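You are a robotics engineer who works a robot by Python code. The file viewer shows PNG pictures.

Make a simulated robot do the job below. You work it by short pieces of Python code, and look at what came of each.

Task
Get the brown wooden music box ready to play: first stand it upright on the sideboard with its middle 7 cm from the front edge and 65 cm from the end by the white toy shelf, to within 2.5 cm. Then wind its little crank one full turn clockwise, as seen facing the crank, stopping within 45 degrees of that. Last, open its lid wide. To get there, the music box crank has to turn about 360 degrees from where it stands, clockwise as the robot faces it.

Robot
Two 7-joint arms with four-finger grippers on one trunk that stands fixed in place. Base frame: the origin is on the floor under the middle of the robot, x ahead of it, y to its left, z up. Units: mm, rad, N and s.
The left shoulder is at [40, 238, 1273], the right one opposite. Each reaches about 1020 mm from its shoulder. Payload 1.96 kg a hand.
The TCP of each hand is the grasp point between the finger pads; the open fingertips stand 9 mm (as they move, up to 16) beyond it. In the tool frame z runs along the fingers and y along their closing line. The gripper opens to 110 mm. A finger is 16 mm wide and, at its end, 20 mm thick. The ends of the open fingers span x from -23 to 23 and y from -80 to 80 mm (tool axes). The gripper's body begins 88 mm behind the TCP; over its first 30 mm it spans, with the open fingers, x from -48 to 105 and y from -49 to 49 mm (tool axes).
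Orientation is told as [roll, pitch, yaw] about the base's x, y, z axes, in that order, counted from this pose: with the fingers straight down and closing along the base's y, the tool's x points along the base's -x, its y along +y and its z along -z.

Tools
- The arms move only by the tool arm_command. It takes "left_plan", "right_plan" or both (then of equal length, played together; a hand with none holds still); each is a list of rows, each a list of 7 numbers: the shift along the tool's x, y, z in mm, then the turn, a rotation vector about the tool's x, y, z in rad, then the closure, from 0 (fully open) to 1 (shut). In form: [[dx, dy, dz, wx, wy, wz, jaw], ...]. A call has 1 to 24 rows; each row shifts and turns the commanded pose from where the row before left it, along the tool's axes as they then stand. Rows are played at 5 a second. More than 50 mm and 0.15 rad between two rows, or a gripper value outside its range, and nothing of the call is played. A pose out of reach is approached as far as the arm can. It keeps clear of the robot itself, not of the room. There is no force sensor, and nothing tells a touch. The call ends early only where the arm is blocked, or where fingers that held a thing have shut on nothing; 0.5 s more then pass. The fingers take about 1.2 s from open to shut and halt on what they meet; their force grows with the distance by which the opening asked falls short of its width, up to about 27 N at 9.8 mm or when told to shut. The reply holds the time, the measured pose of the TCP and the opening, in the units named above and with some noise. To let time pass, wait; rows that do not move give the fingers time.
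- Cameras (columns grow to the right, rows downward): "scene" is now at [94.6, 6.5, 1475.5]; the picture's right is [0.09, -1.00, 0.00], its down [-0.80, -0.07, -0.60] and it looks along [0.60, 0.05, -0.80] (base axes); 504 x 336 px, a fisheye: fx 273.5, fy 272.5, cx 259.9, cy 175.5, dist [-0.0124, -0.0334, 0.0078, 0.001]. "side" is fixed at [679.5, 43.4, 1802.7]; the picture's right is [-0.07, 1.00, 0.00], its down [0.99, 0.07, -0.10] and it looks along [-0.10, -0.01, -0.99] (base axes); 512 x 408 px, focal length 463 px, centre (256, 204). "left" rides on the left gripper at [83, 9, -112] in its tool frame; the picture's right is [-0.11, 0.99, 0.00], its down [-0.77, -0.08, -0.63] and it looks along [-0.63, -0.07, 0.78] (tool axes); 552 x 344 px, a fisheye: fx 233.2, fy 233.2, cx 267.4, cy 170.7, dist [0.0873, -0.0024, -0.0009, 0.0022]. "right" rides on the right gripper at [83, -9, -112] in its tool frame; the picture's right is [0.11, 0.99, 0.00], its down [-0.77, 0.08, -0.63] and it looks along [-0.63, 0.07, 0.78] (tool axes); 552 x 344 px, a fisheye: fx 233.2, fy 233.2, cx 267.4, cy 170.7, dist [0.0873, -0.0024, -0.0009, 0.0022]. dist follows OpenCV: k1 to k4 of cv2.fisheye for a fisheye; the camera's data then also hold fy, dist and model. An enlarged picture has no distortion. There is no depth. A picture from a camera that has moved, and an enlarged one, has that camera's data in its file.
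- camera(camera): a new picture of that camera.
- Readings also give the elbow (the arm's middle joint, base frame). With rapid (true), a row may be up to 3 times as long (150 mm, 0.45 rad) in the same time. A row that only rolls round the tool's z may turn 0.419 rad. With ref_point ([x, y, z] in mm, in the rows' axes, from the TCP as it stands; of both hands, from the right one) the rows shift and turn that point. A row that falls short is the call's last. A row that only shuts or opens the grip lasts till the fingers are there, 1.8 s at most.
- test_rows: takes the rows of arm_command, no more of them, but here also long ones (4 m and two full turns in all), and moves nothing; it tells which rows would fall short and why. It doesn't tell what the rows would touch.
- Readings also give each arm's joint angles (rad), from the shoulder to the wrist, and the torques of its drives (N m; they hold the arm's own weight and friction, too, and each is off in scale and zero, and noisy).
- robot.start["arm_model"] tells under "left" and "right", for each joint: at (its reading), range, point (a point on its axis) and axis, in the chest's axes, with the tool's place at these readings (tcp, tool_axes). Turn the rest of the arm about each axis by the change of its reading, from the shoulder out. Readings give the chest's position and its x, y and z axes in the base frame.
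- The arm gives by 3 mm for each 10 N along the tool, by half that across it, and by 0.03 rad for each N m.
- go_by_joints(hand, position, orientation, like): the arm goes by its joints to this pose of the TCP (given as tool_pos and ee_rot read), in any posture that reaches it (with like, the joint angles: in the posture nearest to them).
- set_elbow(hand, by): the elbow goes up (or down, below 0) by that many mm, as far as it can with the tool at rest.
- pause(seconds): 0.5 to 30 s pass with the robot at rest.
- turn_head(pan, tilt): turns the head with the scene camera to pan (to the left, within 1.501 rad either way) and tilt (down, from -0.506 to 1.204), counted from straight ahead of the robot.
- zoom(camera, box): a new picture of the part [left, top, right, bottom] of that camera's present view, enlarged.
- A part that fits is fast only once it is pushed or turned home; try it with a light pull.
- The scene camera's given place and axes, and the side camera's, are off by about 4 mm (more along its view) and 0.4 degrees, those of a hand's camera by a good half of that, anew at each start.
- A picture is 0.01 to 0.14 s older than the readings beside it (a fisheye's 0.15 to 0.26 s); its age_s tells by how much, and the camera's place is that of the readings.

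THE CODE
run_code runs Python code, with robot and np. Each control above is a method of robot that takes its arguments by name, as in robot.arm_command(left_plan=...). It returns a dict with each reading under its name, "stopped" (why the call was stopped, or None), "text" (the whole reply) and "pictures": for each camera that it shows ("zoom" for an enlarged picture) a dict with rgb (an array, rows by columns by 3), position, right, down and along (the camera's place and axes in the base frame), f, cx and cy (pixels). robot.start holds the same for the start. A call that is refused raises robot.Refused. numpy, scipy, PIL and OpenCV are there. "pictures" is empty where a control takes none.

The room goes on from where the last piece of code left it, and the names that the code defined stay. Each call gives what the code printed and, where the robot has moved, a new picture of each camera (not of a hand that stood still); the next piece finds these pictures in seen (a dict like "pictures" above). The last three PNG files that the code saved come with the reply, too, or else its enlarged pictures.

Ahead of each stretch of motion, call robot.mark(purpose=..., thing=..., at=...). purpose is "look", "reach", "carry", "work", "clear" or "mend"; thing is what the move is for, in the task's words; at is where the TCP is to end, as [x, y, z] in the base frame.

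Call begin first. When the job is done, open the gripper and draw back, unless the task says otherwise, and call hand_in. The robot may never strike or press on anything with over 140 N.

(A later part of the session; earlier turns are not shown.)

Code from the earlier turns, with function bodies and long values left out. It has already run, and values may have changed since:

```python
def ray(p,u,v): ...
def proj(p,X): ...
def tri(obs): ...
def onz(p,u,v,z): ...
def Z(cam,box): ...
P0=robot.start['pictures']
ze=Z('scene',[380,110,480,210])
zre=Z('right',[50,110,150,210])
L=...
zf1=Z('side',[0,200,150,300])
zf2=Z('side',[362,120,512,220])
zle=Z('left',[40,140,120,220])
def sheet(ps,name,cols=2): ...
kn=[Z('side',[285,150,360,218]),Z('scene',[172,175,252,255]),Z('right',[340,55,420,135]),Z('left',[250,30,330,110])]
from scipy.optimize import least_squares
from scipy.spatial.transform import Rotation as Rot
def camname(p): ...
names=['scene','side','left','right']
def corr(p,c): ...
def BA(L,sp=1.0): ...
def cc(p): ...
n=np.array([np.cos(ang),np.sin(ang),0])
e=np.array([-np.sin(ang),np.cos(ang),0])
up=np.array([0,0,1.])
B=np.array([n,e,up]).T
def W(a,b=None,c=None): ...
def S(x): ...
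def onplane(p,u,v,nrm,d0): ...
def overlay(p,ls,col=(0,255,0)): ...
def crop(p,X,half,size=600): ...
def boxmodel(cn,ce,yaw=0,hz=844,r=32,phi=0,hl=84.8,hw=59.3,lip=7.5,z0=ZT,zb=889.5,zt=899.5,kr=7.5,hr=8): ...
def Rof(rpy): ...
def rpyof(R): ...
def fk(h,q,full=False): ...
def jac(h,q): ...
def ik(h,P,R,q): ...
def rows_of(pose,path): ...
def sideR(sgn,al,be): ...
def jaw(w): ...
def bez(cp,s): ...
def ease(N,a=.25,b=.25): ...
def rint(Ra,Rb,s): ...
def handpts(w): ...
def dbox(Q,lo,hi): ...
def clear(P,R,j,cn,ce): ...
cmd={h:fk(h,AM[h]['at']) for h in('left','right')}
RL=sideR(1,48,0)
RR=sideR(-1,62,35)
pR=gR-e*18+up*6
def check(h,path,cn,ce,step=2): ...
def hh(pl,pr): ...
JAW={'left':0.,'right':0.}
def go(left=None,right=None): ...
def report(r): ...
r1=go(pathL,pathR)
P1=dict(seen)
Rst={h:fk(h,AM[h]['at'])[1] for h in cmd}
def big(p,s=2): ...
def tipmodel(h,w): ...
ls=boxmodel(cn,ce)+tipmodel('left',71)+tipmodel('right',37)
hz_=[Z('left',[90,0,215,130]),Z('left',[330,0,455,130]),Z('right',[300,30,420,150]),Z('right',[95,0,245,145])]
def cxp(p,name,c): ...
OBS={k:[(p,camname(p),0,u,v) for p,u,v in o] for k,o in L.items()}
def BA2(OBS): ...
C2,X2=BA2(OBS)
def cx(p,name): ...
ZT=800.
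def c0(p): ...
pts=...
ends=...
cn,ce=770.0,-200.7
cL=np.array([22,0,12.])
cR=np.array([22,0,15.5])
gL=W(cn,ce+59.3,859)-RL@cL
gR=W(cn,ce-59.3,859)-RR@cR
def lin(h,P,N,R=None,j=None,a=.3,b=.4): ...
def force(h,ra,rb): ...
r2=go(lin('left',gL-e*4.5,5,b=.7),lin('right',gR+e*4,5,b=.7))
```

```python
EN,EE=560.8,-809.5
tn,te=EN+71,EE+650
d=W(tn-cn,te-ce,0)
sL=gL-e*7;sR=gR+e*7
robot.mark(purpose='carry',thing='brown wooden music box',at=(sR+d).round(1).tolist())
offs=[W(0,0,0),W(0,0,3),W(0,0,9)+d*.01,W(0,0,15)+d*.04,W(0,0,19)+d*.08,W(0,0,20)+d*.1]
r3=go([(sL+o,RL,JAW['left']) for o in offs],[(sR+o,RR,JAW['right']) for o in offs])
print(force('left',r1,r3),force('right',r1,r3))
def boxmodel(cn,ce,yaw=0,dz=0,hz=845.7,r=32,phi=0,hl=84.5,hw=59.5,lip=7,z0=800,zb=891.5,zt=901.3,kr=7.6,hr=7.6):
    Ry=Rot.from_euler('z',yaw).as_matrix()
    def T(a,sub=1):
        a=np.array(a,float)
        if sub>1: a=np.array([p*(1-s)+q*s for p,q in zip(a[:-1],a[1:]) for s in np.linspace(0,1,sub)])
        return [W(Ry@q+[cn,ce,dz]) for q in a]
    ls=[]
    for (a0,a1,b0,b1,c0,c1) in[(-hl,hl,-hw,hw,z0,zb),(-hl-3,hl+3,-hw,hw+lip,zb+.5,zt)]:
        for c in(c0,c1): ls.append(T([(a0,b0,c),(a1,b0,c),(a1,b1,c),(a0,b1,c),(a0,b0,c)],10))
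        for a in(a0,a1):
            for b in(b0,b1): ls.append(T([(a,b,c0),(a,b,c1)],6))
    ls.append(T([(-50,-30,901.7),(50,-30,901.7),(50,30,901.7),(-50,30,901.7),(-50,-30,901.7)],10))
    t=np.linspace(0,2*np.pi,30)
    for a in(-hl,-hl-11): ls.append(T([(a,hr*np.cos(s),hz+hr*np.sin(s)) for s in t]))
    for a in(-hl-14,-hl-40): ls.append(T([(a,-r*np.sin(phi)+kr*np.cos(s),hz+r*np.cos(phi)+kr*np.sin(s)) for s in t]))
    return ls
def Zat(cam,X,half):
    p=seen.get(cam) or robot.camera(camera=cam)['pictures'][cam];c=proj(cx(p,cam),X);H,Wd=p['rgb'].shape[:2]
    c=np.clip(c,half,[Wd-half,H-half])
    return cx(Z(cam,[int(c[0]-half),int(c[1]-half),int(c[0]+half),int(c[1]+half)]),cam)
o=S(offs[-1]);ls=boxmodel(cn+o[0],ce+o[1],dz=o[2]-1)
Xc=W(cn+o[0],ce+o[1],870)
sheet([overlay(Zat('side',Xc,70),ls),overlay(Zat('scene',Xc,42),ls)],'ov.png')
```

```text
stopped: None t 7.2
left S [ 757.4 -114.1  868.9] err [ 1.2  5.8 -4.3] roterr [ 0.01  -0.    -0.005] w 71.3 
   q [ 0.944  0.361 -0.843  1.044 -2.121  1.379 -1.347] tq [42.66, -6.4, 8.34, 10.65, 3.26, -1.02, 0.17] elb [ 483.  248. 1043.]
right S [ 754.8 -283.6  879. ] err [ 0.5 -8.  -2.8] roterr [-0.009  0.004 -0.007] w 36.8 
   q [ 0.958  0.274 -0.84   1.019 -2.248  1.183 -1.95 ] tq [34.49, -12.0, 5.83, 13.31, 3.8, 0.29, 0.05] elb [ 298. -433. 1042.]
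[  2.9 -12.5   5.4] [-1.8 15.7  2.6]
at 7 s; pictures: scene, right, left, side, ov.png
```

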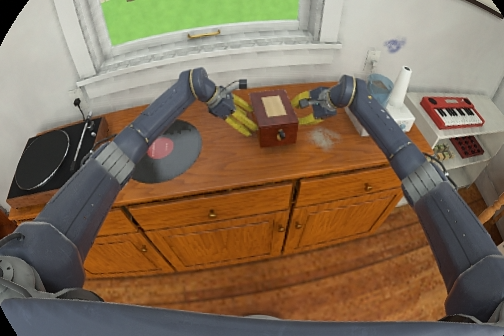

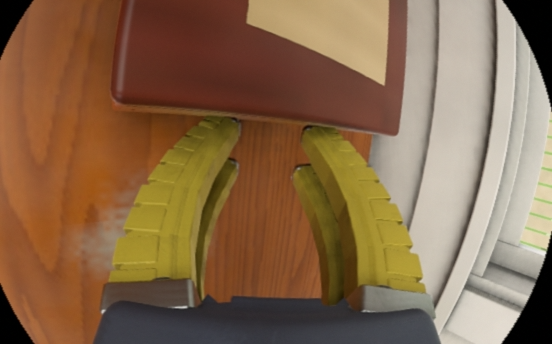

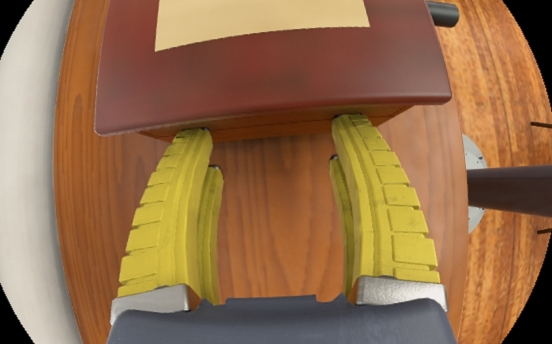

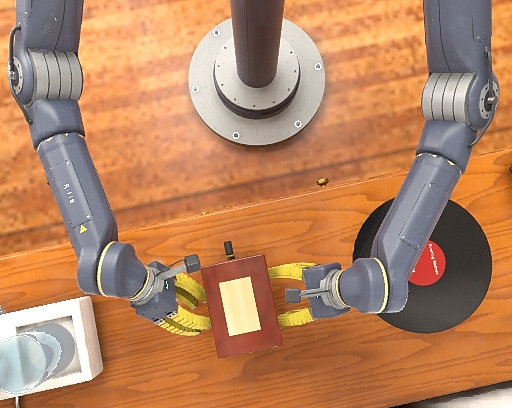

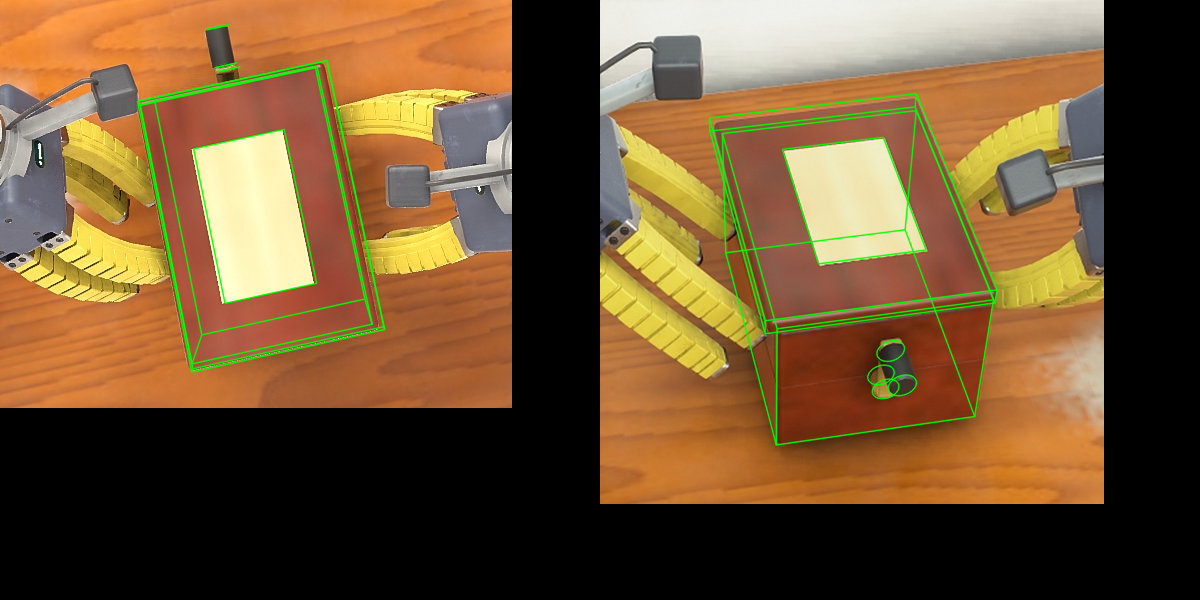

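```python
offs=[bez([W(0,0,20)+d*.1,W(0,0,22)+d*.6,W(0,0,24)+d,W(0,0,-0.5)+d],s) for s in ease(13,.25,.35)]
robot.mark(purpose='carry',thing='brown wooden music box',at=(sR+d).round(1).tolist())
r4=go([(sL+o,RL,JAW['left']) for o in offs],[(sR+o,RR,JAW['right']) for o in offs])
ls=boxmodel(tn,te);Xc=W(tn,te,860)
seen=r4['pictures'];print(seen.keys())
sheet([overlay(Zat('side',Xc,70),ls),overlay(Zat('scene',Xc,48),ls)],'ov.png')
```

```text
stopped: None t 10.1
left S [632.7 -78.4 853.8] err [0.9 4.4 1.1] roterr [ 0.002 -0.004 -0.005] w 71.3 
   q [ 0.702  0.553 -0.824  1.593 -2.238  1.328 -1.028] tq [28.98, -3.86, 7.09, 8.95, 1.99, -1.63, 0.12] elb [420. 348. 989.]
right S [ 631.2 -246.8  860.6] err [ 1.3 -8.3 -0.7] roterr [-0.007  0.004 -0.006] w 36.8 
   q [ 0.726  0.454 -0.848  1.573 -2.452  1.218 -1.621] tq [25.91, -6.97, 5.58, 12.04, 3.43, -0.85, -0.23] elb [ 196. -485.  984.]
dict_keys([])
at 10 s; pictures: scene, right, left, side, ov.png
```

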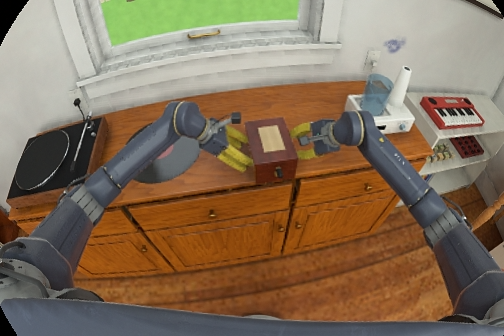

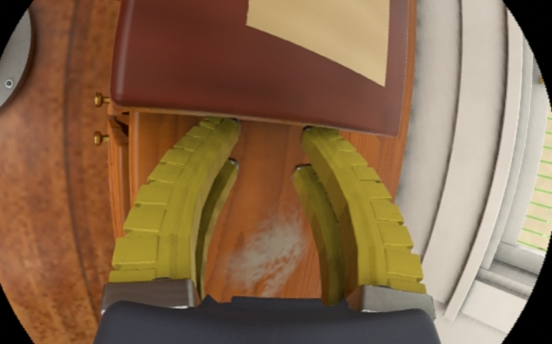

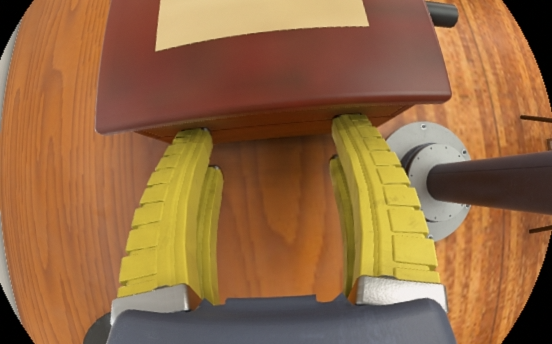

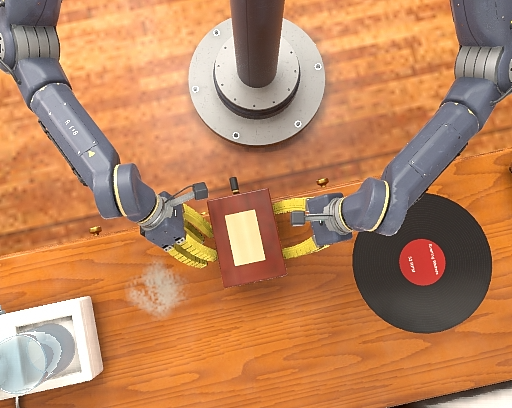

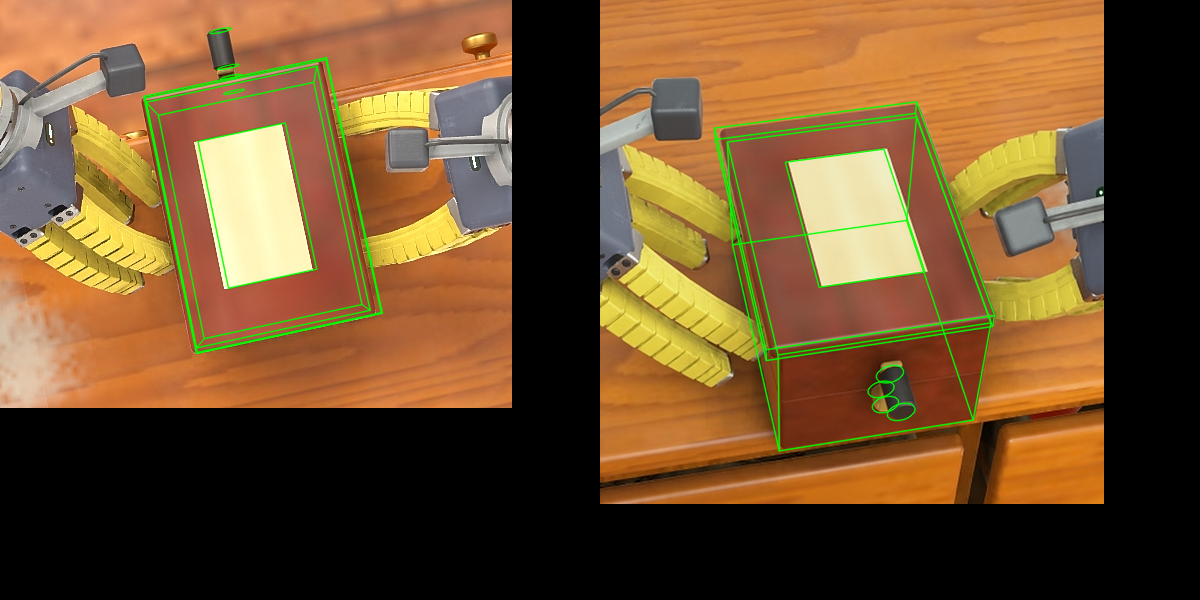

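```python
P,R=cmd['right']
p=cx(P1['right'],'right')
print([(RR.T@(onplane(p,u,v,RR[:,0],pR@RR[:,0]+22)-pR)).round(1) for u,v in [(303,131),(309,140),(316,150),(325,168),(337,195),(348,230)]])
bn,be=tn+0.3,te-1.3
def crankR(g,flip=False):
    g=np.radians(g);z=np.array([np.sin(g),0,-np.cos(g)]);x=np.array([-np.cos(g),0,-np.sin(g)])*(-1 if flip else 1)
    return B@np.array([x,np.cross(z,x),z]).T
RC=crankR(20);kt=np.array([-15,0,1.])
def knob(phi,r=32,hz=845.7): return W(bn-84.5-29,be-r*np.sin(phi),hz+r*np.cos(phi))
gK=knob(0)-RC@kt
pK=gK-RC[:,2]*30
cT=np.array([-22,0,12.]);gT=W(bn+15,be+25,901.3)-RL@cT;pT=gT+up*9
N=18;ss=ease(N,.25,.25)
a=cmd['right'][0]-e*12;b=cmd['left'][0]+e*11
pathR=[(cmd['right'][0]-e*k_,RR,JAW['right']) for k_ in(3,7.5,12)]+[(bez([a,a+W(-40,-50,20),pK+W(-45,-110,15),pK],s),rint(RR,RC,(s-.03)/.97),JAW['right']) for s in ss]
pathL=[(cmd['left'][0]+e*k_,RL,JAW['left']) for k_ in(2,6,11)]+[(bez([b,b+W(0,22,25),pT+W(-3,62,12),pT],s),RL,JAW['left']) for s in ss]
def clear(P,R,j,cn,ce):
    Q=(P+handpts(110*(1-j))@R.T)@B
    return np.array([dbox(Q,[cn-84.5,ce-59.5,ZT],[cn+84.5,ce+59.5,891.5]),dbox(Q,[cn-87.5,ce-59.5,892],[cn+87.5,ce+66.5,901.3]),dbox(Q,[cn-125,ce-8,838],[cn-84,ce+8,886]),dbox(Q,[EN,EE,0],[1100,900,ZT])]).round(1)
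check('left',pathL,bn,be);check('right',pathR,bn,be);print(hh(pathL,pathR))
circ=[(knob(f)-RC@kt,RC,1.) for f in np.radians([0,90,180,270,360])]
check('right',[pathR[-1]]+circ,bn,be,1);print(hh([(gT,RL,JAW['left'])]*5,circ))
print(robot.test_rows(left_plan=rows_of(cmd['left'],pathL[2:]+[(gT,RL,JAW['left'])]*5),right_plan=rows_of(cmd['right'],pathR[2:]+circ))['text'])
```

```text
[array([22. , 17.2,  3.6]), array([22. , 19.3, -5.7]), array([ 22. ,  21.6, -14.8]), array([ 22. ,  23.4, -29.1]), array([ 22. ,  25.2, -46.3]), array([ 22. ,  25.4, -63.7])]
left max step 11.7 0.0
1 [632. -77. 853.] [ 0.7   0.55 -0.82  1.6  -2.23  1.33 -1.03] 0.0 elb [421. 347. 989.] wr [ 632.   76. 1022.] [-1.4 16.3 56.2 27.5]
3 [632. -71. 853.] [ 0.69  0.57 -0.82  1.6  -2.23  1.33 -1.03] 0.0 elb [420. 351. 990.] wr [ 632.   81. 1023.] [ 4.1 20.  61.2 28.1]
5 [632. -68. 859.] [ 0.7   0.57 -0.81  1.61 -2.22  1.33 -1.03] 0.0 elb [420. 355. 993.] wr [ 632.   85. 1028.] [ 7.6 18.8 64.4 33.7]
7 [633. -65. 872.] [ 0.71  0.59 -0.81  1.63 -2.22  1.35 -1.02] 0.0 elb [424. 359. 999.] wr [ 633.   87. 1042.] [10.5 11.9 67.6 47.3]
9 [635. -68. 890.] [ 0.74  0.59 -0.81  1.65 -2.22  1.38 -1.  ] 0.0 elb [ 431.  357. 1006.] wr [ 635.   85. 1059.] [ 8.6  0.7 66.6 64.7]
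11 [638. -76. 907.] [ 0.77  0.58 -0.81  1.65 -2.23  1.4  -0.98] 0.0 elb [ 439.  351. 1013.] wr [ 638.   76. 1076.] [15.1  3.9 65.5 82. ]
13 [641. -91. 922.] [ 0.8   0.55 -0.82  1.65 -2.24  1.42 -0.96] 0.0 elb [ 448.  339. 1019.] wr [ 641.   62. 1091.] [17.6  6.4 65.5 97. ]
15 [ 644. -110.  932.] [ 0.83  0.52 -0.84  1.63 -2.26  1.44 -0.94] 0.0 elb [ 457.  322. 1024.] wr [ 644.   42. 1102.] [ 15.6   5.8  63.  107.1]
17 [ 646. -131.  935.] [ 0.86  0.48 -0.85  1.6  -2.28  1.44 -0.92] 0.0 elb [ 463.  303. 1025.] wr [ 646.   22. 1105.] [ 18.7   8.9  55.6 110.2]
19 [ 647. -143.  934.] [ 0.86  0.46 -0.86  1.58 -2.29  1.43 -0.92] 0.0 elb [ 465.  292. 1025.] wr [ 647.   10. 1104.] [ 17.5   7.7  50.3 109. ]
20 [ 647. -144.  934.] [ 0.86  0.45 -0.86  1.58 -2.29  1.43 -0.92] 0.0 elb [ 465.  291. 1024.] wr [ 647.    8. 1103.] [ 17.3   7.5  49.7 108.8]
right max step 18.5 0.12
1 [ 630. -246.  861.] [ 0.72  0.45 -0.85  1.57 -2.44  1.21 -1.63] 0.0 elb [ 199. -486.  982.] wr [ 514. -353. 1026.] [-1.8  4.  57.3 18.6]
3 [ 629. -252.  862.] [ 0.72  0.46 -0.84  1.57 -2.43  1.21 -1.64] 0.0 elb [ 197. -489.  983.] wr [ 513. -359. 1026.] [ 3.9  8.5 60.5 19.1]
5 [ 619. -260.  866.] [ 0.74  0.5  -0.87  1.59 -2.41  1.24 -1.69] 0.0 elb [ 194. -501.  992.] wr [ 508. -365. 1035.] [ 9.8 11.8 67.8 23.8]
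7 [ 595. -271.  875.] [ 0.8   0.56 -0.95  1.67 -2.41  1.3  -1.83] 0.0 elb [ 192. -527. 1016.] wr [ 496. -368. 1056.] [13.6 13.7 86.2 35.3]
9 [ 563. -274.  885.] [ 0.86  0.63 -1.05  1.78 -2.45  1.37 -1.94] 0.0 elb [ 190. -549. 1042.] wr [ 475. -358. 1078.] [10.5  9.9 70.4 50.2]
11 [ 530. -266.  895.] [ 0.94  0.66 -1.17  1.89 -2.51  1.46 -2.03] 0.0 elb [ 194. -563. 1066.] wr [ 450. -334. 1097.] [ 9.2  4.  51.1 71.6]
13 [ 503. -247.  902.] [ 1.02  0.65 -1.29  2.   -2.61  1.56 -2.11] 0.0 elb [ 212. -564. 1088.] wr [ 428. -296. 1111.] [14.6  4.6 32.4 92.7]
15 [ 487. -218.  905.] [ 1.12  0.59 -1.43  2.06 -2.71  1.66 -2.19] 0.0 elb [ 245. -548. 1108.] wr [ 414. -247. 1119.] [ 28.3  22.   18.  105.7]
17 [ 487. -184.  904.] [ 1.2   0.48 -1.56  2.06 -2.79  1.74 -2.27] 0.0 elb [ 287. -516. 1126.] wr [ 411. -194. 1119.] [ 31.8  27.5  10.3 107.1]
19 [ 493. -163.  902.] [ 1.24  0.41 -1.62  2.04 -2.81  1.77 -2.31] 0.0 elb [ 309. -492. 1135.] wr [ 415. -165. 1116.] [ 27.9  24.6  10.2 103.9]
20 [ 494. -161.  902.] [ 1.24  0.4  -1.62  2.03 -2.82  1.78 -2.32] 0.0 elb [ 312. -489. 1136.] wr [ 416. -161. 1116.] [ 27.1  23.9  12.3 103.3]
[91, 100, 109, 111, 115, 118, 121, 127, 136, 137, 130, 124, 120, 114, 99, 86, 80, 75, 71, 71, 70]
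right max step 161.7 1.584
0 [ 494. -161.  902.] [ 1.25  0.4  -1.63  2.03 -2.81  1.77 -2.31] 0.0 elb [ 313. -489. 1139.] wr [ 416. -161. 1116.] [ 27.1  23.9  12.3 103.3]
1 [ 504. -161.  874.] [ 1.21  0.39 -1.64  1.97 -2.83  1.71 -2.32] 0.0 elb [ 310. -484. 1121.] wr [ 426. -161. 1088.] [16.4 21.3 -8.  72.6]
2 [ 504. -193.  842.] [ 1.15  0.46 -1.65  1.94 -2.84  1.63 -2.34] 0.0 elb [ 286. -504. 1104.] wr [ 426. -193. 1056.] [16.4 32.3 -7.4 45.3]
3 [ 504. -161.  810.] [ 1.14  0.38 -1.72  1.87 -2.86  1.58 -2.26] 0.0 elb [ 301. -475. 1092.] wr [ 426. -161. 1024.] [16.4 26.5 -1.9 29.6]
4 [ 504. -129.  842.] [ 1.19  0.32 -1.71  1.9  -2.85  1.66 -2.24] 0.0 elb [ 324. -454. 1108.] wr [ 426. -129. 1056.] [16.4 32.3 -7.4 45.3]
5 [ 504. -161.  874.] [ 1.24  0.39 -1.68  1.97 -2.8   1.68 -2.27] 0.0 elb [ 314. -484. 1133.] wr [ 426. -161. 1088.] [16.4 21.3 -8.  72.6]
[66, 72, 71, 71, 66]
every row is in reach
at 10 s; pictures: scene, side
```

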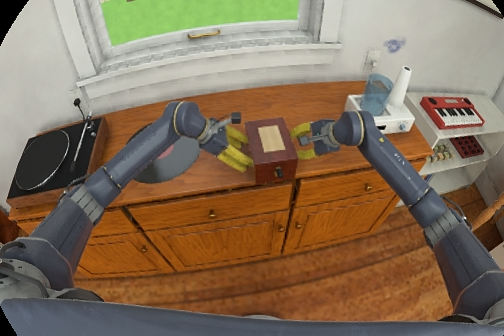

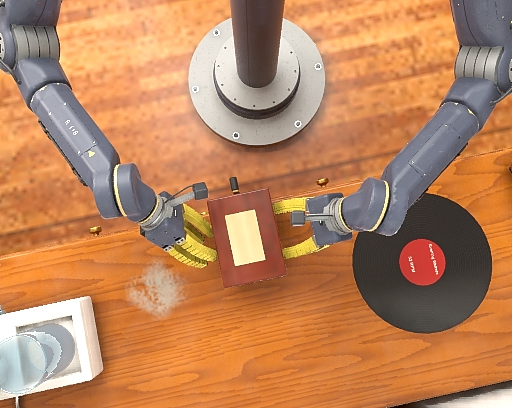

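```python
def crankR(g,psi):
    g=np.radians(g);z=np.array([np.sin(g),0,-np.cos(g)]);x=np.array([-np.cos(g),0,-np.sin(g)])
    return B@Rot.from_rotvec([np.radians(psi),0,0]).as_matrix()@np.array([x,np.cross(z,x),z]).T
RC=crankR(18,28);print(RC[:,2]@B)
kt=np.array([-15,0,1.])
gK=knob(0)-RC@kt;pK=gK-RC[:,2]*32
pathR=[(cmd['right'][0]-e*k_,RR,JAW['right']) for k_ in(3,7.5,12)]+[(bez([a,a+W(-30,-62,20),pK+W(-60,-110,18),pK],s),rint(RR,RC,(s-.05)/.95),JAW['right']) for s in ss]
pathL=[(cmd['left'][0]+e*k_,RL,JAW['left']) for k_ in(2,6,11)]+[(bez([b,b+W(0,42,20),pT+W(-3,78,22),pT],s),RL,JAW['left']) for s in ss]
check('left',pathL,bn,be,1);check('right',pathR,bn,be,1);print(hh(pathL,pathR))
circ=[(knob(f)-RC@kt,RC,1.) for f in np.radians([0,90,180,270,360])]
check('right',[pathR[-1]]+circ,bn,be,1);print(hh([(gT,RL,JAW['left'])]*5,circ))
print(robot.test_rows(left_plan=rows_of(cmd['left'],pathL[2:]+[(gT,RL,JAW['left'])]*5),right_plan=rows_of(cmd['right'],pathR[2:]+circ))['text'])
```

```text
[ 0.30901699  0.44649399 -0.83973306]
left max step 14.1 0.0
0 [632. -81. 853.] [ 0.7   0.55 -0.82  1.59 -2.24  1.33 -1.02] 0.0 elb [422. 343. 989.] wr [ 632.   72. 1022.] [-5.4 13.4 52.7 27.5]
1 [632. -77. 853.] [ 0.7   0.55 -0.82  1.6  -2.23  1.33 -1.03] 0.0 elb [421. 347. 989.] wr [ 632.   76. 1022.] [-1.4 16.3 56.2 27.5]
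2 [632. -72. 853.] [ 0.69  0.56 -0.82  1.6  -2.23  1.33 -1.03] 0.0 elb [420. 351. 990.] wr [ 632.   81. 1022.] [ 3.6 20.  60.7 27.5]
3 [632. -71. 853.] [ 0.69  0.57 -0.82  1.6  -2.23  1.33 -1.03] 0.0 elb [420. 352. 990.] wr [ 632.   82. 1022.] [ 4.6 20.4 61.6 28. ]
4 [632. -68. 855.] [ 0.69  0.57 -0.81  1.61 -2.22  1.33 -1.03] 0.0 elb [419. 354. 991.] wr [ 632.   84. 1024.] [ 7.5 21.4 64.3 29.7]
5 [632. -64. 858.] [ 0.69  0.58 -0.81  1.61 -2.22  1.33 -1.03] 0.0 elb [419. 358. 993.] wr [ 632.   89. 1027.] [11.6 22.4 68.1 32.9]
6 [632. -59. 863.] [ 0.69  0.59 -0.81  1.63 -2.21  1.34 -1.03] 0.0 elb [420. 362. 996.] wr [ 632.   93. 1033.] [16.1 22.2 72.5 38.3]
7 [633. -56. 872.] [ 0.7   0.6  -0.8   1.64 -2.21  1.35 -1.03] 0.0 elb [ 421.  366. 1000.] wr [ 633.   97. 1041.] [19.8 19.6 76.2 46.3]
8 [634. -54. 881.] [ 0.71  0.61 -0.8   1.65 -2.21  1.36 -1.02] 0.0 elb [ 424.  368. 1004.] wr [ 634.   98. 1050.] [21.2 15.4 77.9 55.3]
9 [635. -55. 890.] [ 0.73  0.61 -0.8   1.66 -2.21  1.38 -1.01] 0.0 elb [ 427.  368. 1008.] wr [ 635.   97. 1059.] [20.8 13.4 78.2 64.9]
10 [637. -58. 900.] [ 0.74  0.61 -0.8   1.66 -2.21  1.39 -1.  ] 0.0 elb [ 432.  366. 1012.] wr [ 637.   94. 1069.] [22.2 11.2 77.8 74.5]
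11 [638. -63. 909.] [ 0.76  0.6  -0.8   1.67 -2.21  1.41 -0.99] 0.0 elb [ 436.  362. 1015.] wr [ 638.   89. 1078.] [26.3 14.4 77.  83.9]
12 [640. -70. 918.] [ 0.78  0.59 -0.81  1.67 -2.22  1.42 -0.98] 0.0 elb [ 441.  356. 1019.] wr [ 640.   82. 1087.] [27.4 15.4 75.9 92.6]
13 [641. -79. 925.] [ 0.8   0.58 -0.81  1.66 -2.23  1.43 -0.97] 0.0 elb [ 446.  349. 1022.] wr [ 641.   74. 1095.] [ 27.1  15.3  74.6 100.2]
14 [643. -89. 931.] [ 0.82  0.56 -0.82  1.65 -2.24  1.44 -0.95] 0.0 elb [ 451.  340. 1024.] wr [ 643.   63. 1101.] [ 25.   14.1  73.2 106.3]
15 [ 644. -102.  936.] [ 0.83  0.54 -0.83  1.64 -2.25  1.44 -0.94] 0.0 elb [ 456.  329. 1026.] wr [ 644.   51. 1105.] [ 20.5   9.2  69.3 110.5]
16 [ 645. -116.  938.] [ 0.85  0.51 -0.84  1.62 -2.26  1.44 -0.93] 0.0 elb [ 460.  316. 1026.] wr [ 646.   37. 1107.] [ 20.9  11.1  63.5 112.4]
17 [ 646. -128.  937.] [ 0.86  0.49 -0.85  1.6  -2.27  1.44 -0.92] 0.0 elb [ 463.  306. 1026.] wr [ 646.   25. 1106.] [ 20.5  10.7  58.3 112. ]
18 [ 647. -137.  936.] [ 0.86  0.47 -0.85  1.59 -2.28  1.44 -0.92] 0.0 elb [ 464.  298. 1025.] wr [ 647.   16. 1105.] [ 19.1   9.3  53.3 110.6]
19 [ 647. -142.  934.] [ 0.86  0.46 -0.86  1.58 -2.29  1.43 -0.92] 0.0 elb [ 465.  293. 1025.] wr [ 647.   10. 1104.] [ 17.8   8.   50.6 109.3]
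20 [ 647. -144.  934.] [ 0.86  0.45 -0.86  1.58 -2.29  1.43 -0.92] 0.0 elb [ 465.  291. 1025.] wr [ 647.    8. 1103.] [ 17.3   7.5  49.7 108.8]
right max step 18.6 0.101
0 [ 630. -242.  861.] [ 0.72  0.45 -0.85  1.57 -2.45  1.22 -1.63] 0.0 elb [ 200. -484.  981.] wr [ 514. -348. 1026.] [-6.3  1.1 55.4 18.6]
1 [ 630. -246.  861.] [ 0.72  0.45 -0.85  1.57 -2.44  1.21 -1.63] 0.0 elb [ 199. -486.  982.] wr [ 514. -353. 1026.] [-1.8  4.  57.3 18.6]
2 [ 630. -251.  861.] [ 0.73  0.46 -0.84  1.57 -2.43  1.21 -1.64] 0.0 elb [ 198. -488.  983.] wr [ 514. -357. 1026.] [ 2.7  7.7 59.5 18.6]
3 [ 629. -252.  862.] [ 0.72  0.46 -0.84  1.57 -2.43  1.21 -1.64] 0.0 elb [ 197. -489.  983.] wr [ 514. -359. 1026.] [ 4.2  8.8 60.7 19.1]
4 [ 626. -256.  863.] [ 0.72  0.47 -0.84  1.58 -2.42  1.22 -1.65] 0.0 elb [ 194. -493.  984.] wr [ 511. -363. 1028.] [ 8.5 11.6 64.3 20.7]
5 [ 621. -263.  866.] [ 0.73  0.49 -0.84  1.59 -2.4   1.22 -1.68] 0.0 elb [ 190. -500.  988.] wr [ 507. -370. 1031.] [13.8 14.8 69.9 23.3]
6 [ 612. -270.  870.] [ 0.73  0.53 -0.86  1.61 -2.37  1.22 -1.76] 0.0 elb [ 185. -511.  994.] wr [ 501. -379. 1036.] [18.4 18.5 79.6 27.4]
7 [ 597. -277.  875.] [ 0.74  0.57 -0.88  1.65 -2.33  1.22 -1.84] 0.0 elb [ 176. -526. 1002.] wr [ 490. -388. 1043.] [22.3 22.1 90.7 33.1]
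8 [ 581. -281.  881.] [ 0.75  0.61 -0.9   1.7  -2.31  1.23 -1.92] 0.0 elb [ 167. -539. 1010.] wr [ 477. -393. 1050.] [24.5 23.2 90.7 39.1]
9 [ 563. -283.  886.] [ 0.75  0.65 -0.92  1.75 -2.29  1.24 -1.99] 0.0 elb [ 158. -551. 1018.] wr [ 464. -395. 1057.] [24.9 21.9 83.  45.4]
10 [ 546. -281.  891.] [ 0.76  0.68 -0.94  1.81 -2.29  1.24 -2.06] 0.0 elb [ 151. -562. 1025.] wr [ 450. -394. 1064.] [23.8 18.8 73.7 54.4]
11 [ 528. -276.  896.] [ 0.77  0.71 -0.97  1.86 -2.29  1.25 -2.11] 0.0 elb [ 145. -570. 1032.] wr [ 436. -389. 1071.] [23.5 15.5 67.6 65.4]
12 [ 512. -269.  900.] [ 0.78  0.73 -1.    1.91 -2.3   1.26 -2.17] 0.0 elb [ 142. -576. 1039.] wr [ 424. -381. 1077.] [29.1 21.2 60.5 76.3]
13 [ 499. -259.  903.] [ 0.8   0.74 -1.03  1.96 -2.32  1.27 -2.22] 0.0 elb [ 142. -579. 1044.] wr [ 414. -370. 1082.] [30.9 23.1 51.7 86. ]
14 [ 489. -246.  905.] [ 0.82  0.74 -1.07  2.   -2.34  1.29 -2.26] 0.0 elb [ 147. -580. 1048.] wr [ 407. -356. 1087.] [33.8 24.4 45.5 93.1]
15 [ 483. -231.  906.] [ 0.85  0.72 -1.11  2.02 -2.37  1.31 -2.31] 0.0 elb [ 157. -576. 1051.] wr [ 405. -339. 1091.] [38.  31.9 39.  97. ]
16 [ 481. -212.  906.] [ 0.88  0.69 -1.16  2.03 -2.41  1.33 -2.36] 0.0 elb [ 172. -569. 1053.] wr [ 406. -319. 1093.] [40.3 34.4 31.3 96.8]
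17 [ 484. -196.  904.] [ 0.9   0.66 -1.2   2.03 -2.43  1.34 -2.4 ] 0.0 elb [ 187. -560. 1055.] wr [ 411. -301. 1093.] [38.2 32.4 20.5 93.7]
18 [ 489. -184.  903.] [ 0.92  0.63 -1.22  2.01 -2.44  1.35 -2.43] 0.0 elb [ 200. -552. 1056.] wr [ 417. -287. 1093.] [32.8 28.6 16.6 89.9]
19 [ 493. -176.  902.] [ 0.94  0.61 -1.24  2.   -2.45  1.35 -2.45] 0.0 elb [ 208. -547. 1057.] wr [ 422. -278. 1093.] [28.5 25.3 14.4 87.1]
20 [ 494. -173.  901.] [ 0.94  0.6  -1.24  2.   -2.46  1.35 -2.45] 0.0 elb [ 211. -545. 1057.] wr [ 424. -275. 1093.] [26.9 24.  14.  86.1]
[91, 100, 109, 112, 118, 127, 138, 151, 164, 161, 155, 149, 142, 136, 121, 102, 86, 78, 72, 69, 68]
right max step 155.8 1.307
0 [ 494. -173.  901.] [ 0.96  0.61 -1.28  2.   -2.44  1.33 -2.43] 0.0 elb [ 214. -547. 1064.] wr [ 424. -275. 1093.] [26.9 24.  14.  86.1]
1 [ 504. -159.  874.] [ 0.93  0.56 -1.29  1.94 -2.47  1.29 -2.44] 0.0 elb [ 220. -531. 1048.] wr [ 434. -261. 1066.] [16.8 17.9 -7.1 65.2]
2 [ 504. -191.  842.] [ 0.89  0.61 -1.29  1.88 -2.42  1.21 -2.51] 0.0 elb [ 196. -543. 1040.] wr [ 434. -293. 1034.] [16.8 27.6 -1.5 39.6]
3 [ 504. -159.  810.] [ 0.84  0.54 -1.31  1.83 -2.49  1.19 -2.48] 0.0 elb [ 204. -518. 1017.] wr [ 434. -261. 1002.] [16.8 22.1 -0.8 30. ]
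4 [ 504. -127.  842.] [ 0.89  0.5  -1.32  1.89 -2.54  1.27 -2.4 ] 0.0 elb [ 226. -505. 1024.] wr [ 434. -229. 1034.] [16.8 22.7 -7.  39.6]
5 [ 504. -159.  874.] [ 0.93  0.56 -1.29  1.94 -2.47  1.29 -2.44] 0.0 elb [ 219. -531. 1048.] wr [ 434. -261. 1066.] [16.8 17.9 -7.1 65.2]
[62, 74, 67, 67, 62]
every row is in reach
at 10 s; pictures: scene, side
```

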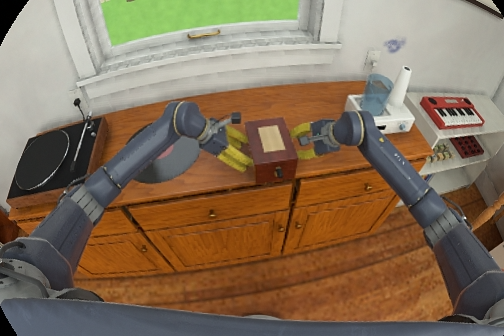

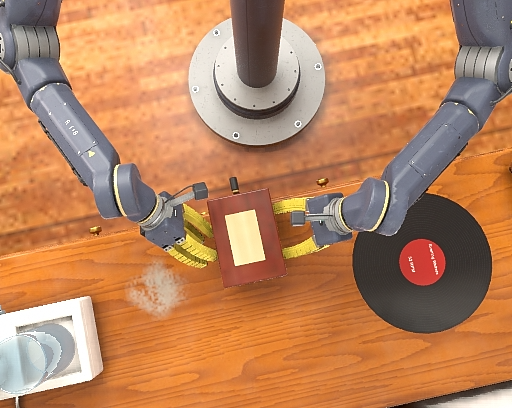

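```python
ss=ease(15,.2,.25)
pathR=[(cmd['right'][0]-e*k_,RR,JAW['right']) for k_ in(3,7.5,12)]+[(bez([a,a+W(-30,-62,20),pK+W(-60,-110,18),pK],s),rint(RR,RC,(s-.05)/.95),JAW['right']) for s in ss]
pathL=[(cmd['left'][0]+e*k_,RL,JAW['left']) for k_ in(2,6,11)]+[(bez([b,b+W(0,42,20),pT+W(-3,78,24),pT],s),RL,JAW['left']) for s in ss]
robot.mark(purpose='reach',thing='music box crank',at=gK.round(1).tolist())
r5=go(pathL,pathR)
def Zat(cam,X,half):
    p=robot.camera(camera=cam)['pictures'][cam];c=proj(cx(p,cam),X);H,Wd=p['rgb'].shape[:2]
    c=np.clip(c,half,[Wd-half,H-half])
    raw=Z(cam,[int(c[0]-half),int(c[1]-half),int(c[0]+half),int(c[1]+half)]);q=cx(raw,cam);q['raw']=raw;return q
ls=boxmodel(bn,be);Xk=W(bn-100,be,858)
k5=[Zat('side',W(bn-20,be,880),70),Zat('scene',W(bn-60,be,860),42),Zat('right',Xk,70),Zat('left',W(bn,be,901),150)]
sheet(k5,'a.png');sheet([overlay(p,ls) for p in k5],'ov.png')
```

```text
stopped: None t 14.1
left S [ 647.3 -145.7  933.2] err [ 0.2 -1.6 -0.7] roterr [ 0.002  0.001 -0.003] w 71.3 
   q [ 0.867  0.454 -0.864  1.574 -2.286  1.431 -0.918] tq [31.44, 2.81, 8.38, 6.24, 0.61, -0.6, 0.01] elb [ 468.  288. 1026.]
right S [ 493.6 -173.6  899.8] err [-0.5 -0.3 -1.5] roterr [0.002 0.001 0.002] w 36.8 
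   q [ 0.942  0.604 -1.246  1.997 -2.452  1.349 -2.456] tq [24.5, 3.52, 11.14, 4.31, 0.54, -0.83, -0.02] elb [ 212. -543. 1057.]
at 14 s; pictures: scene, right, left, side, a.png, ov.png
```

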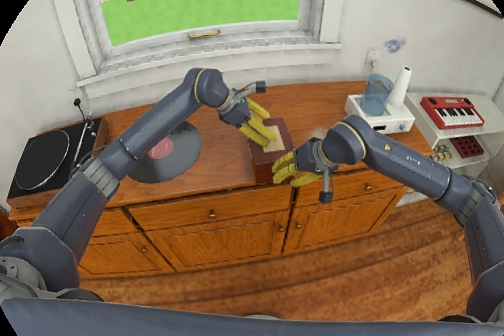

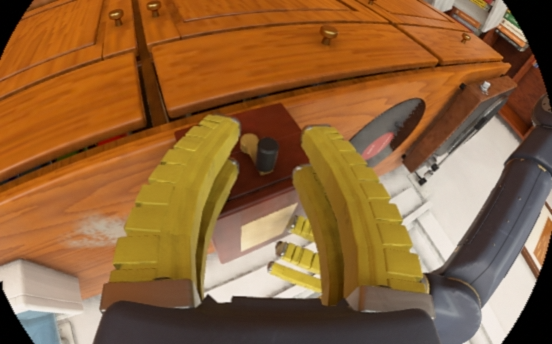

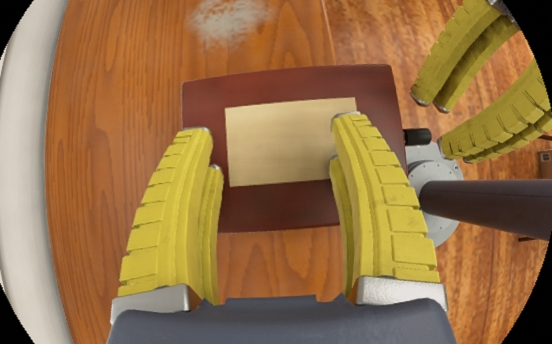

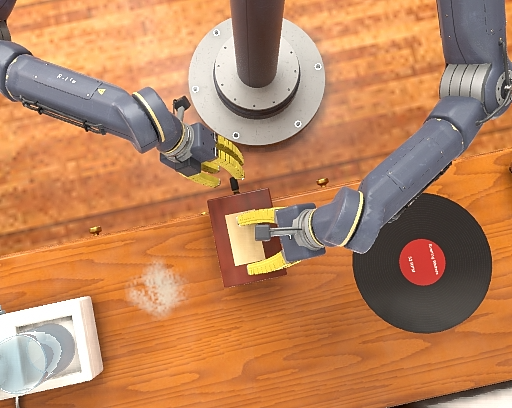

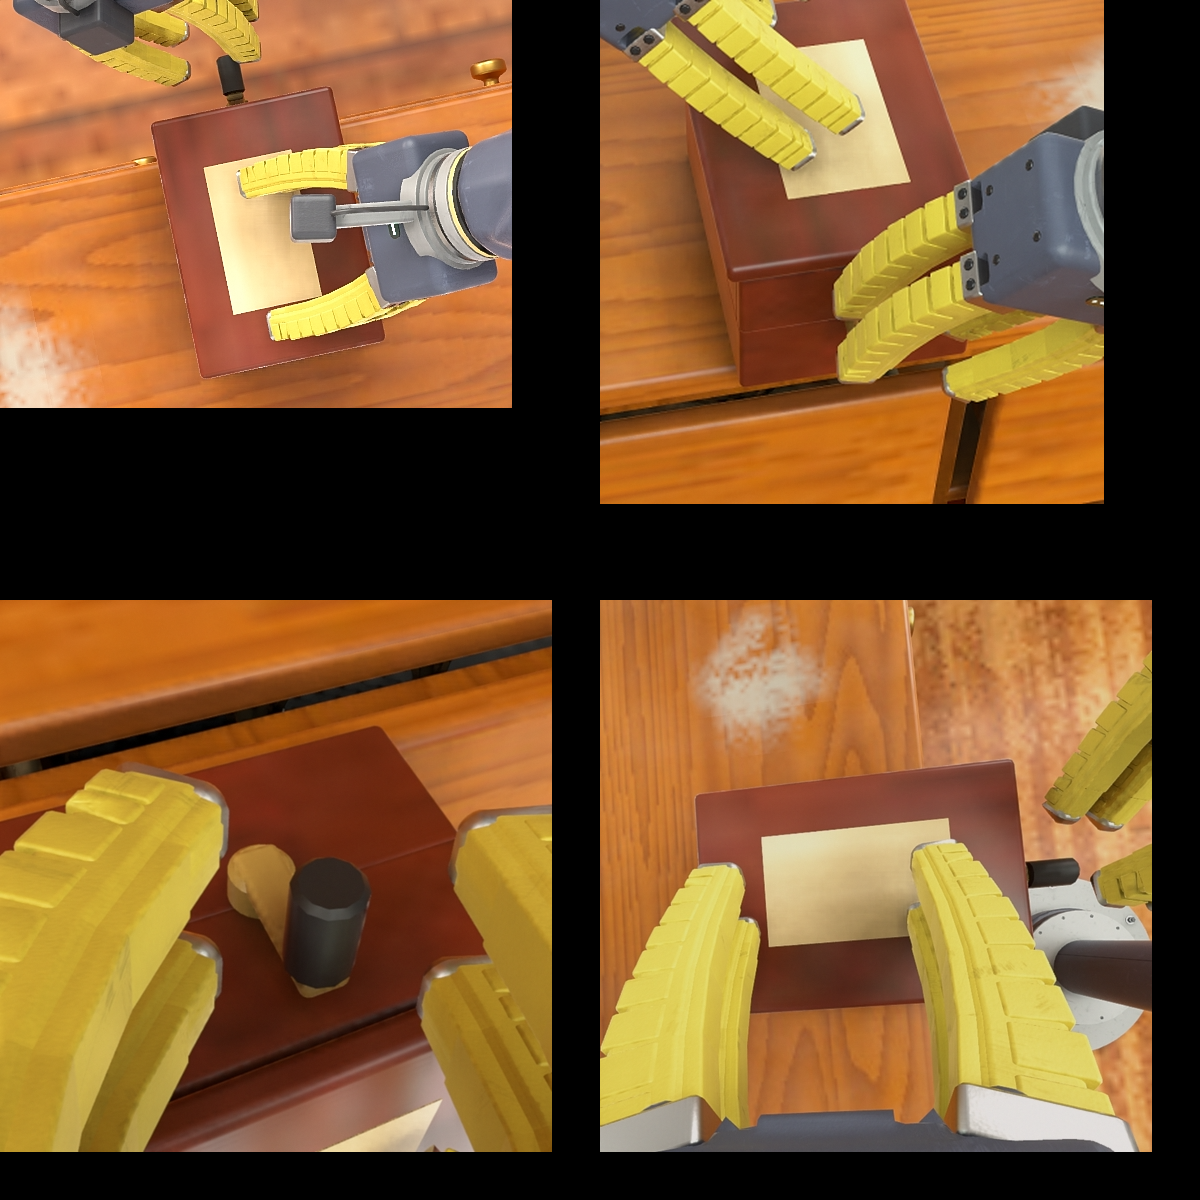

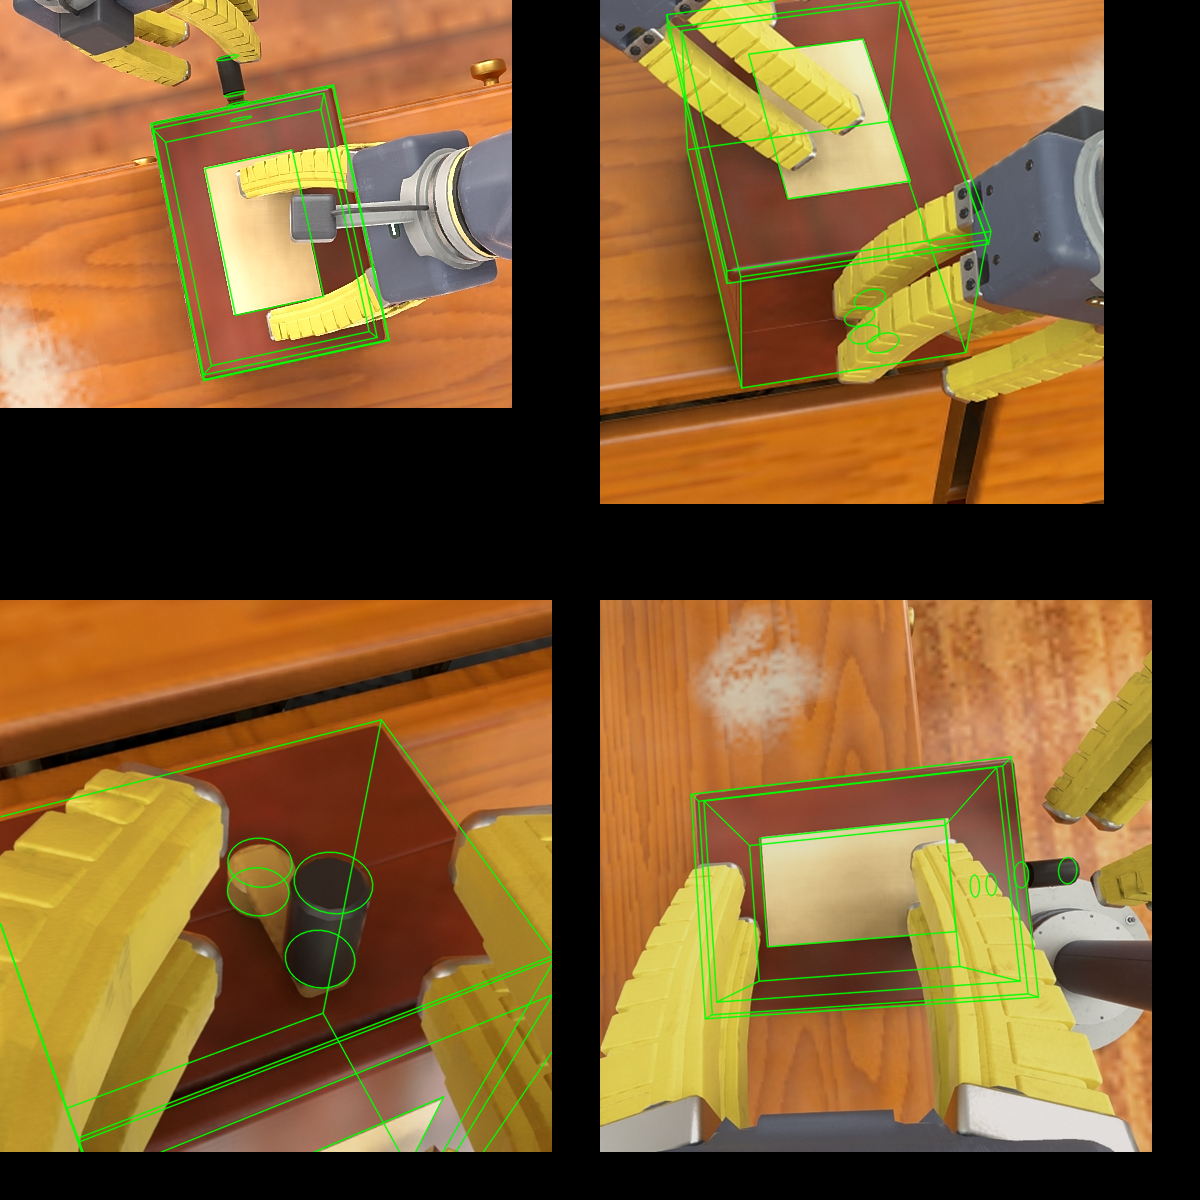

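```python
kz=Zat('right',W(bn-105,be,862),40)
cz=crop(kz,W(bn-103,be,862),170,600)
sheet([cz,overlay(cz,boxmodel(bn,be,r=32.5,hz=846))],'a.png')
```

```text
at 14 s; pictures: a.png
```

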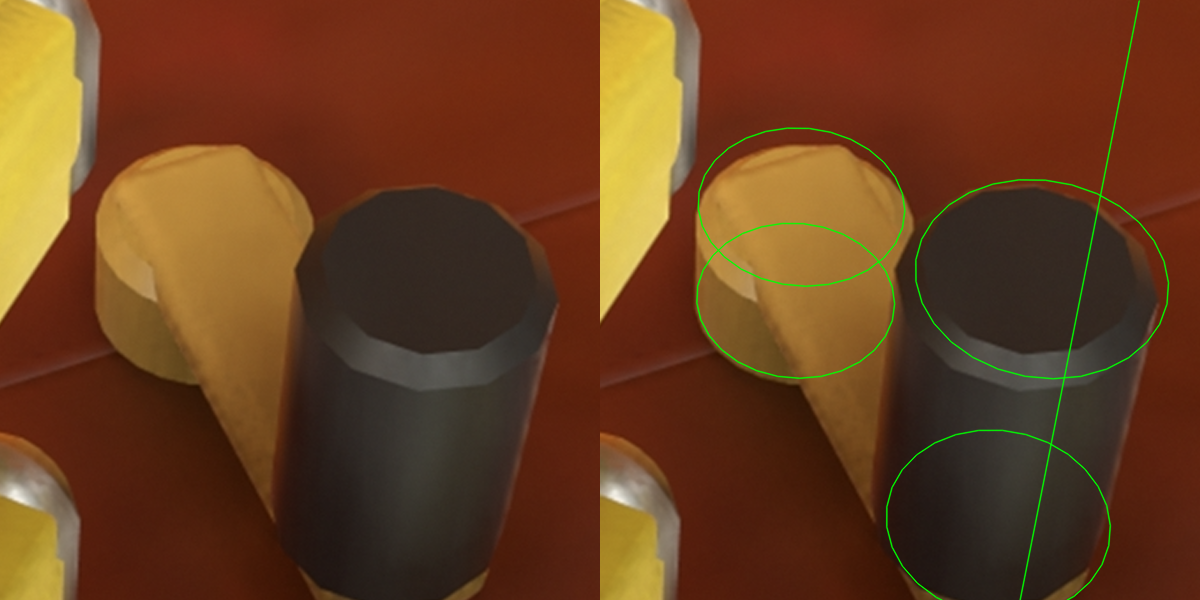

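```python
CAMT={'left':np.array([83,9,-112.]),'right':np.array([83,-9,-112.])}
for h,p in(('right',kz['raw']),('left',k5[3]['raw'])): print(h,S(p['position']-cmd[h][0]-cmd[h][1]@CAMT[h]).round(1))
offR=W(0.3,0,1.3)
def tcpK(phi): return knob(phi)-RC@kt+offR
robot.mark(purpose='reach',thing='music box crank',at=tcpK(0).round(1).tolist())
r6=go(lin('left',gT-up*3.5,6,b=.6),lin('right',tcpK(0),6,j=jaw(28),b=.5))
print(force('left',r5,r6))
def look(phi=0,half=50):
    ls=boxmodel(bn,be,phi=phi,kr=8,hr=8);Xk=knob(phi)
    k=[Zat('side',W(bn-70,be,880),50),Zat('scene',W(bn-80,be,860),36),Zat('right',Xk,75),Zat('left',W(bn-100,be,860),60)]
    sheet(k,'a.png');sheet([overlay(p,ls) for p in k],'ov.png');return k
k6=look()
```

```text
right [ 0.1  0.2 -1.9]
left [-1.6  0.6 -0.2]
stopped: None t 15.5
left S [ 647.5 -143.9  925.4] err [0.4 0.2 4. ] roterr [-0.001 -0.001 -0.001] w 71.7 
   q [ 0.857  0.452 -0.866  1.564 -2.281  1.415 -0.927] tq [27.71, 3.65, 5.44, 4.34, -0.07, -0.08, -0.06] elb [ 461.  289. 1024.]
right S [ 504.6 -158.7  874.8] err [ 0.3  0.4 -0.9] roterr [0.002 0.002 0.002] w 29.7 
   q [ 0.918  0.559 -1.267  1.93  -2.47   1.312 -2.461] tq [25.12, 1.9, 9.75, 4.95, 0.39, -0.76, -0.3] elb [ 219. -528. 1044.]
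[ 0.5 -0.3 -6.7]
at 16 s; pictures: scene, right, left, side, a.png, ov.png
```

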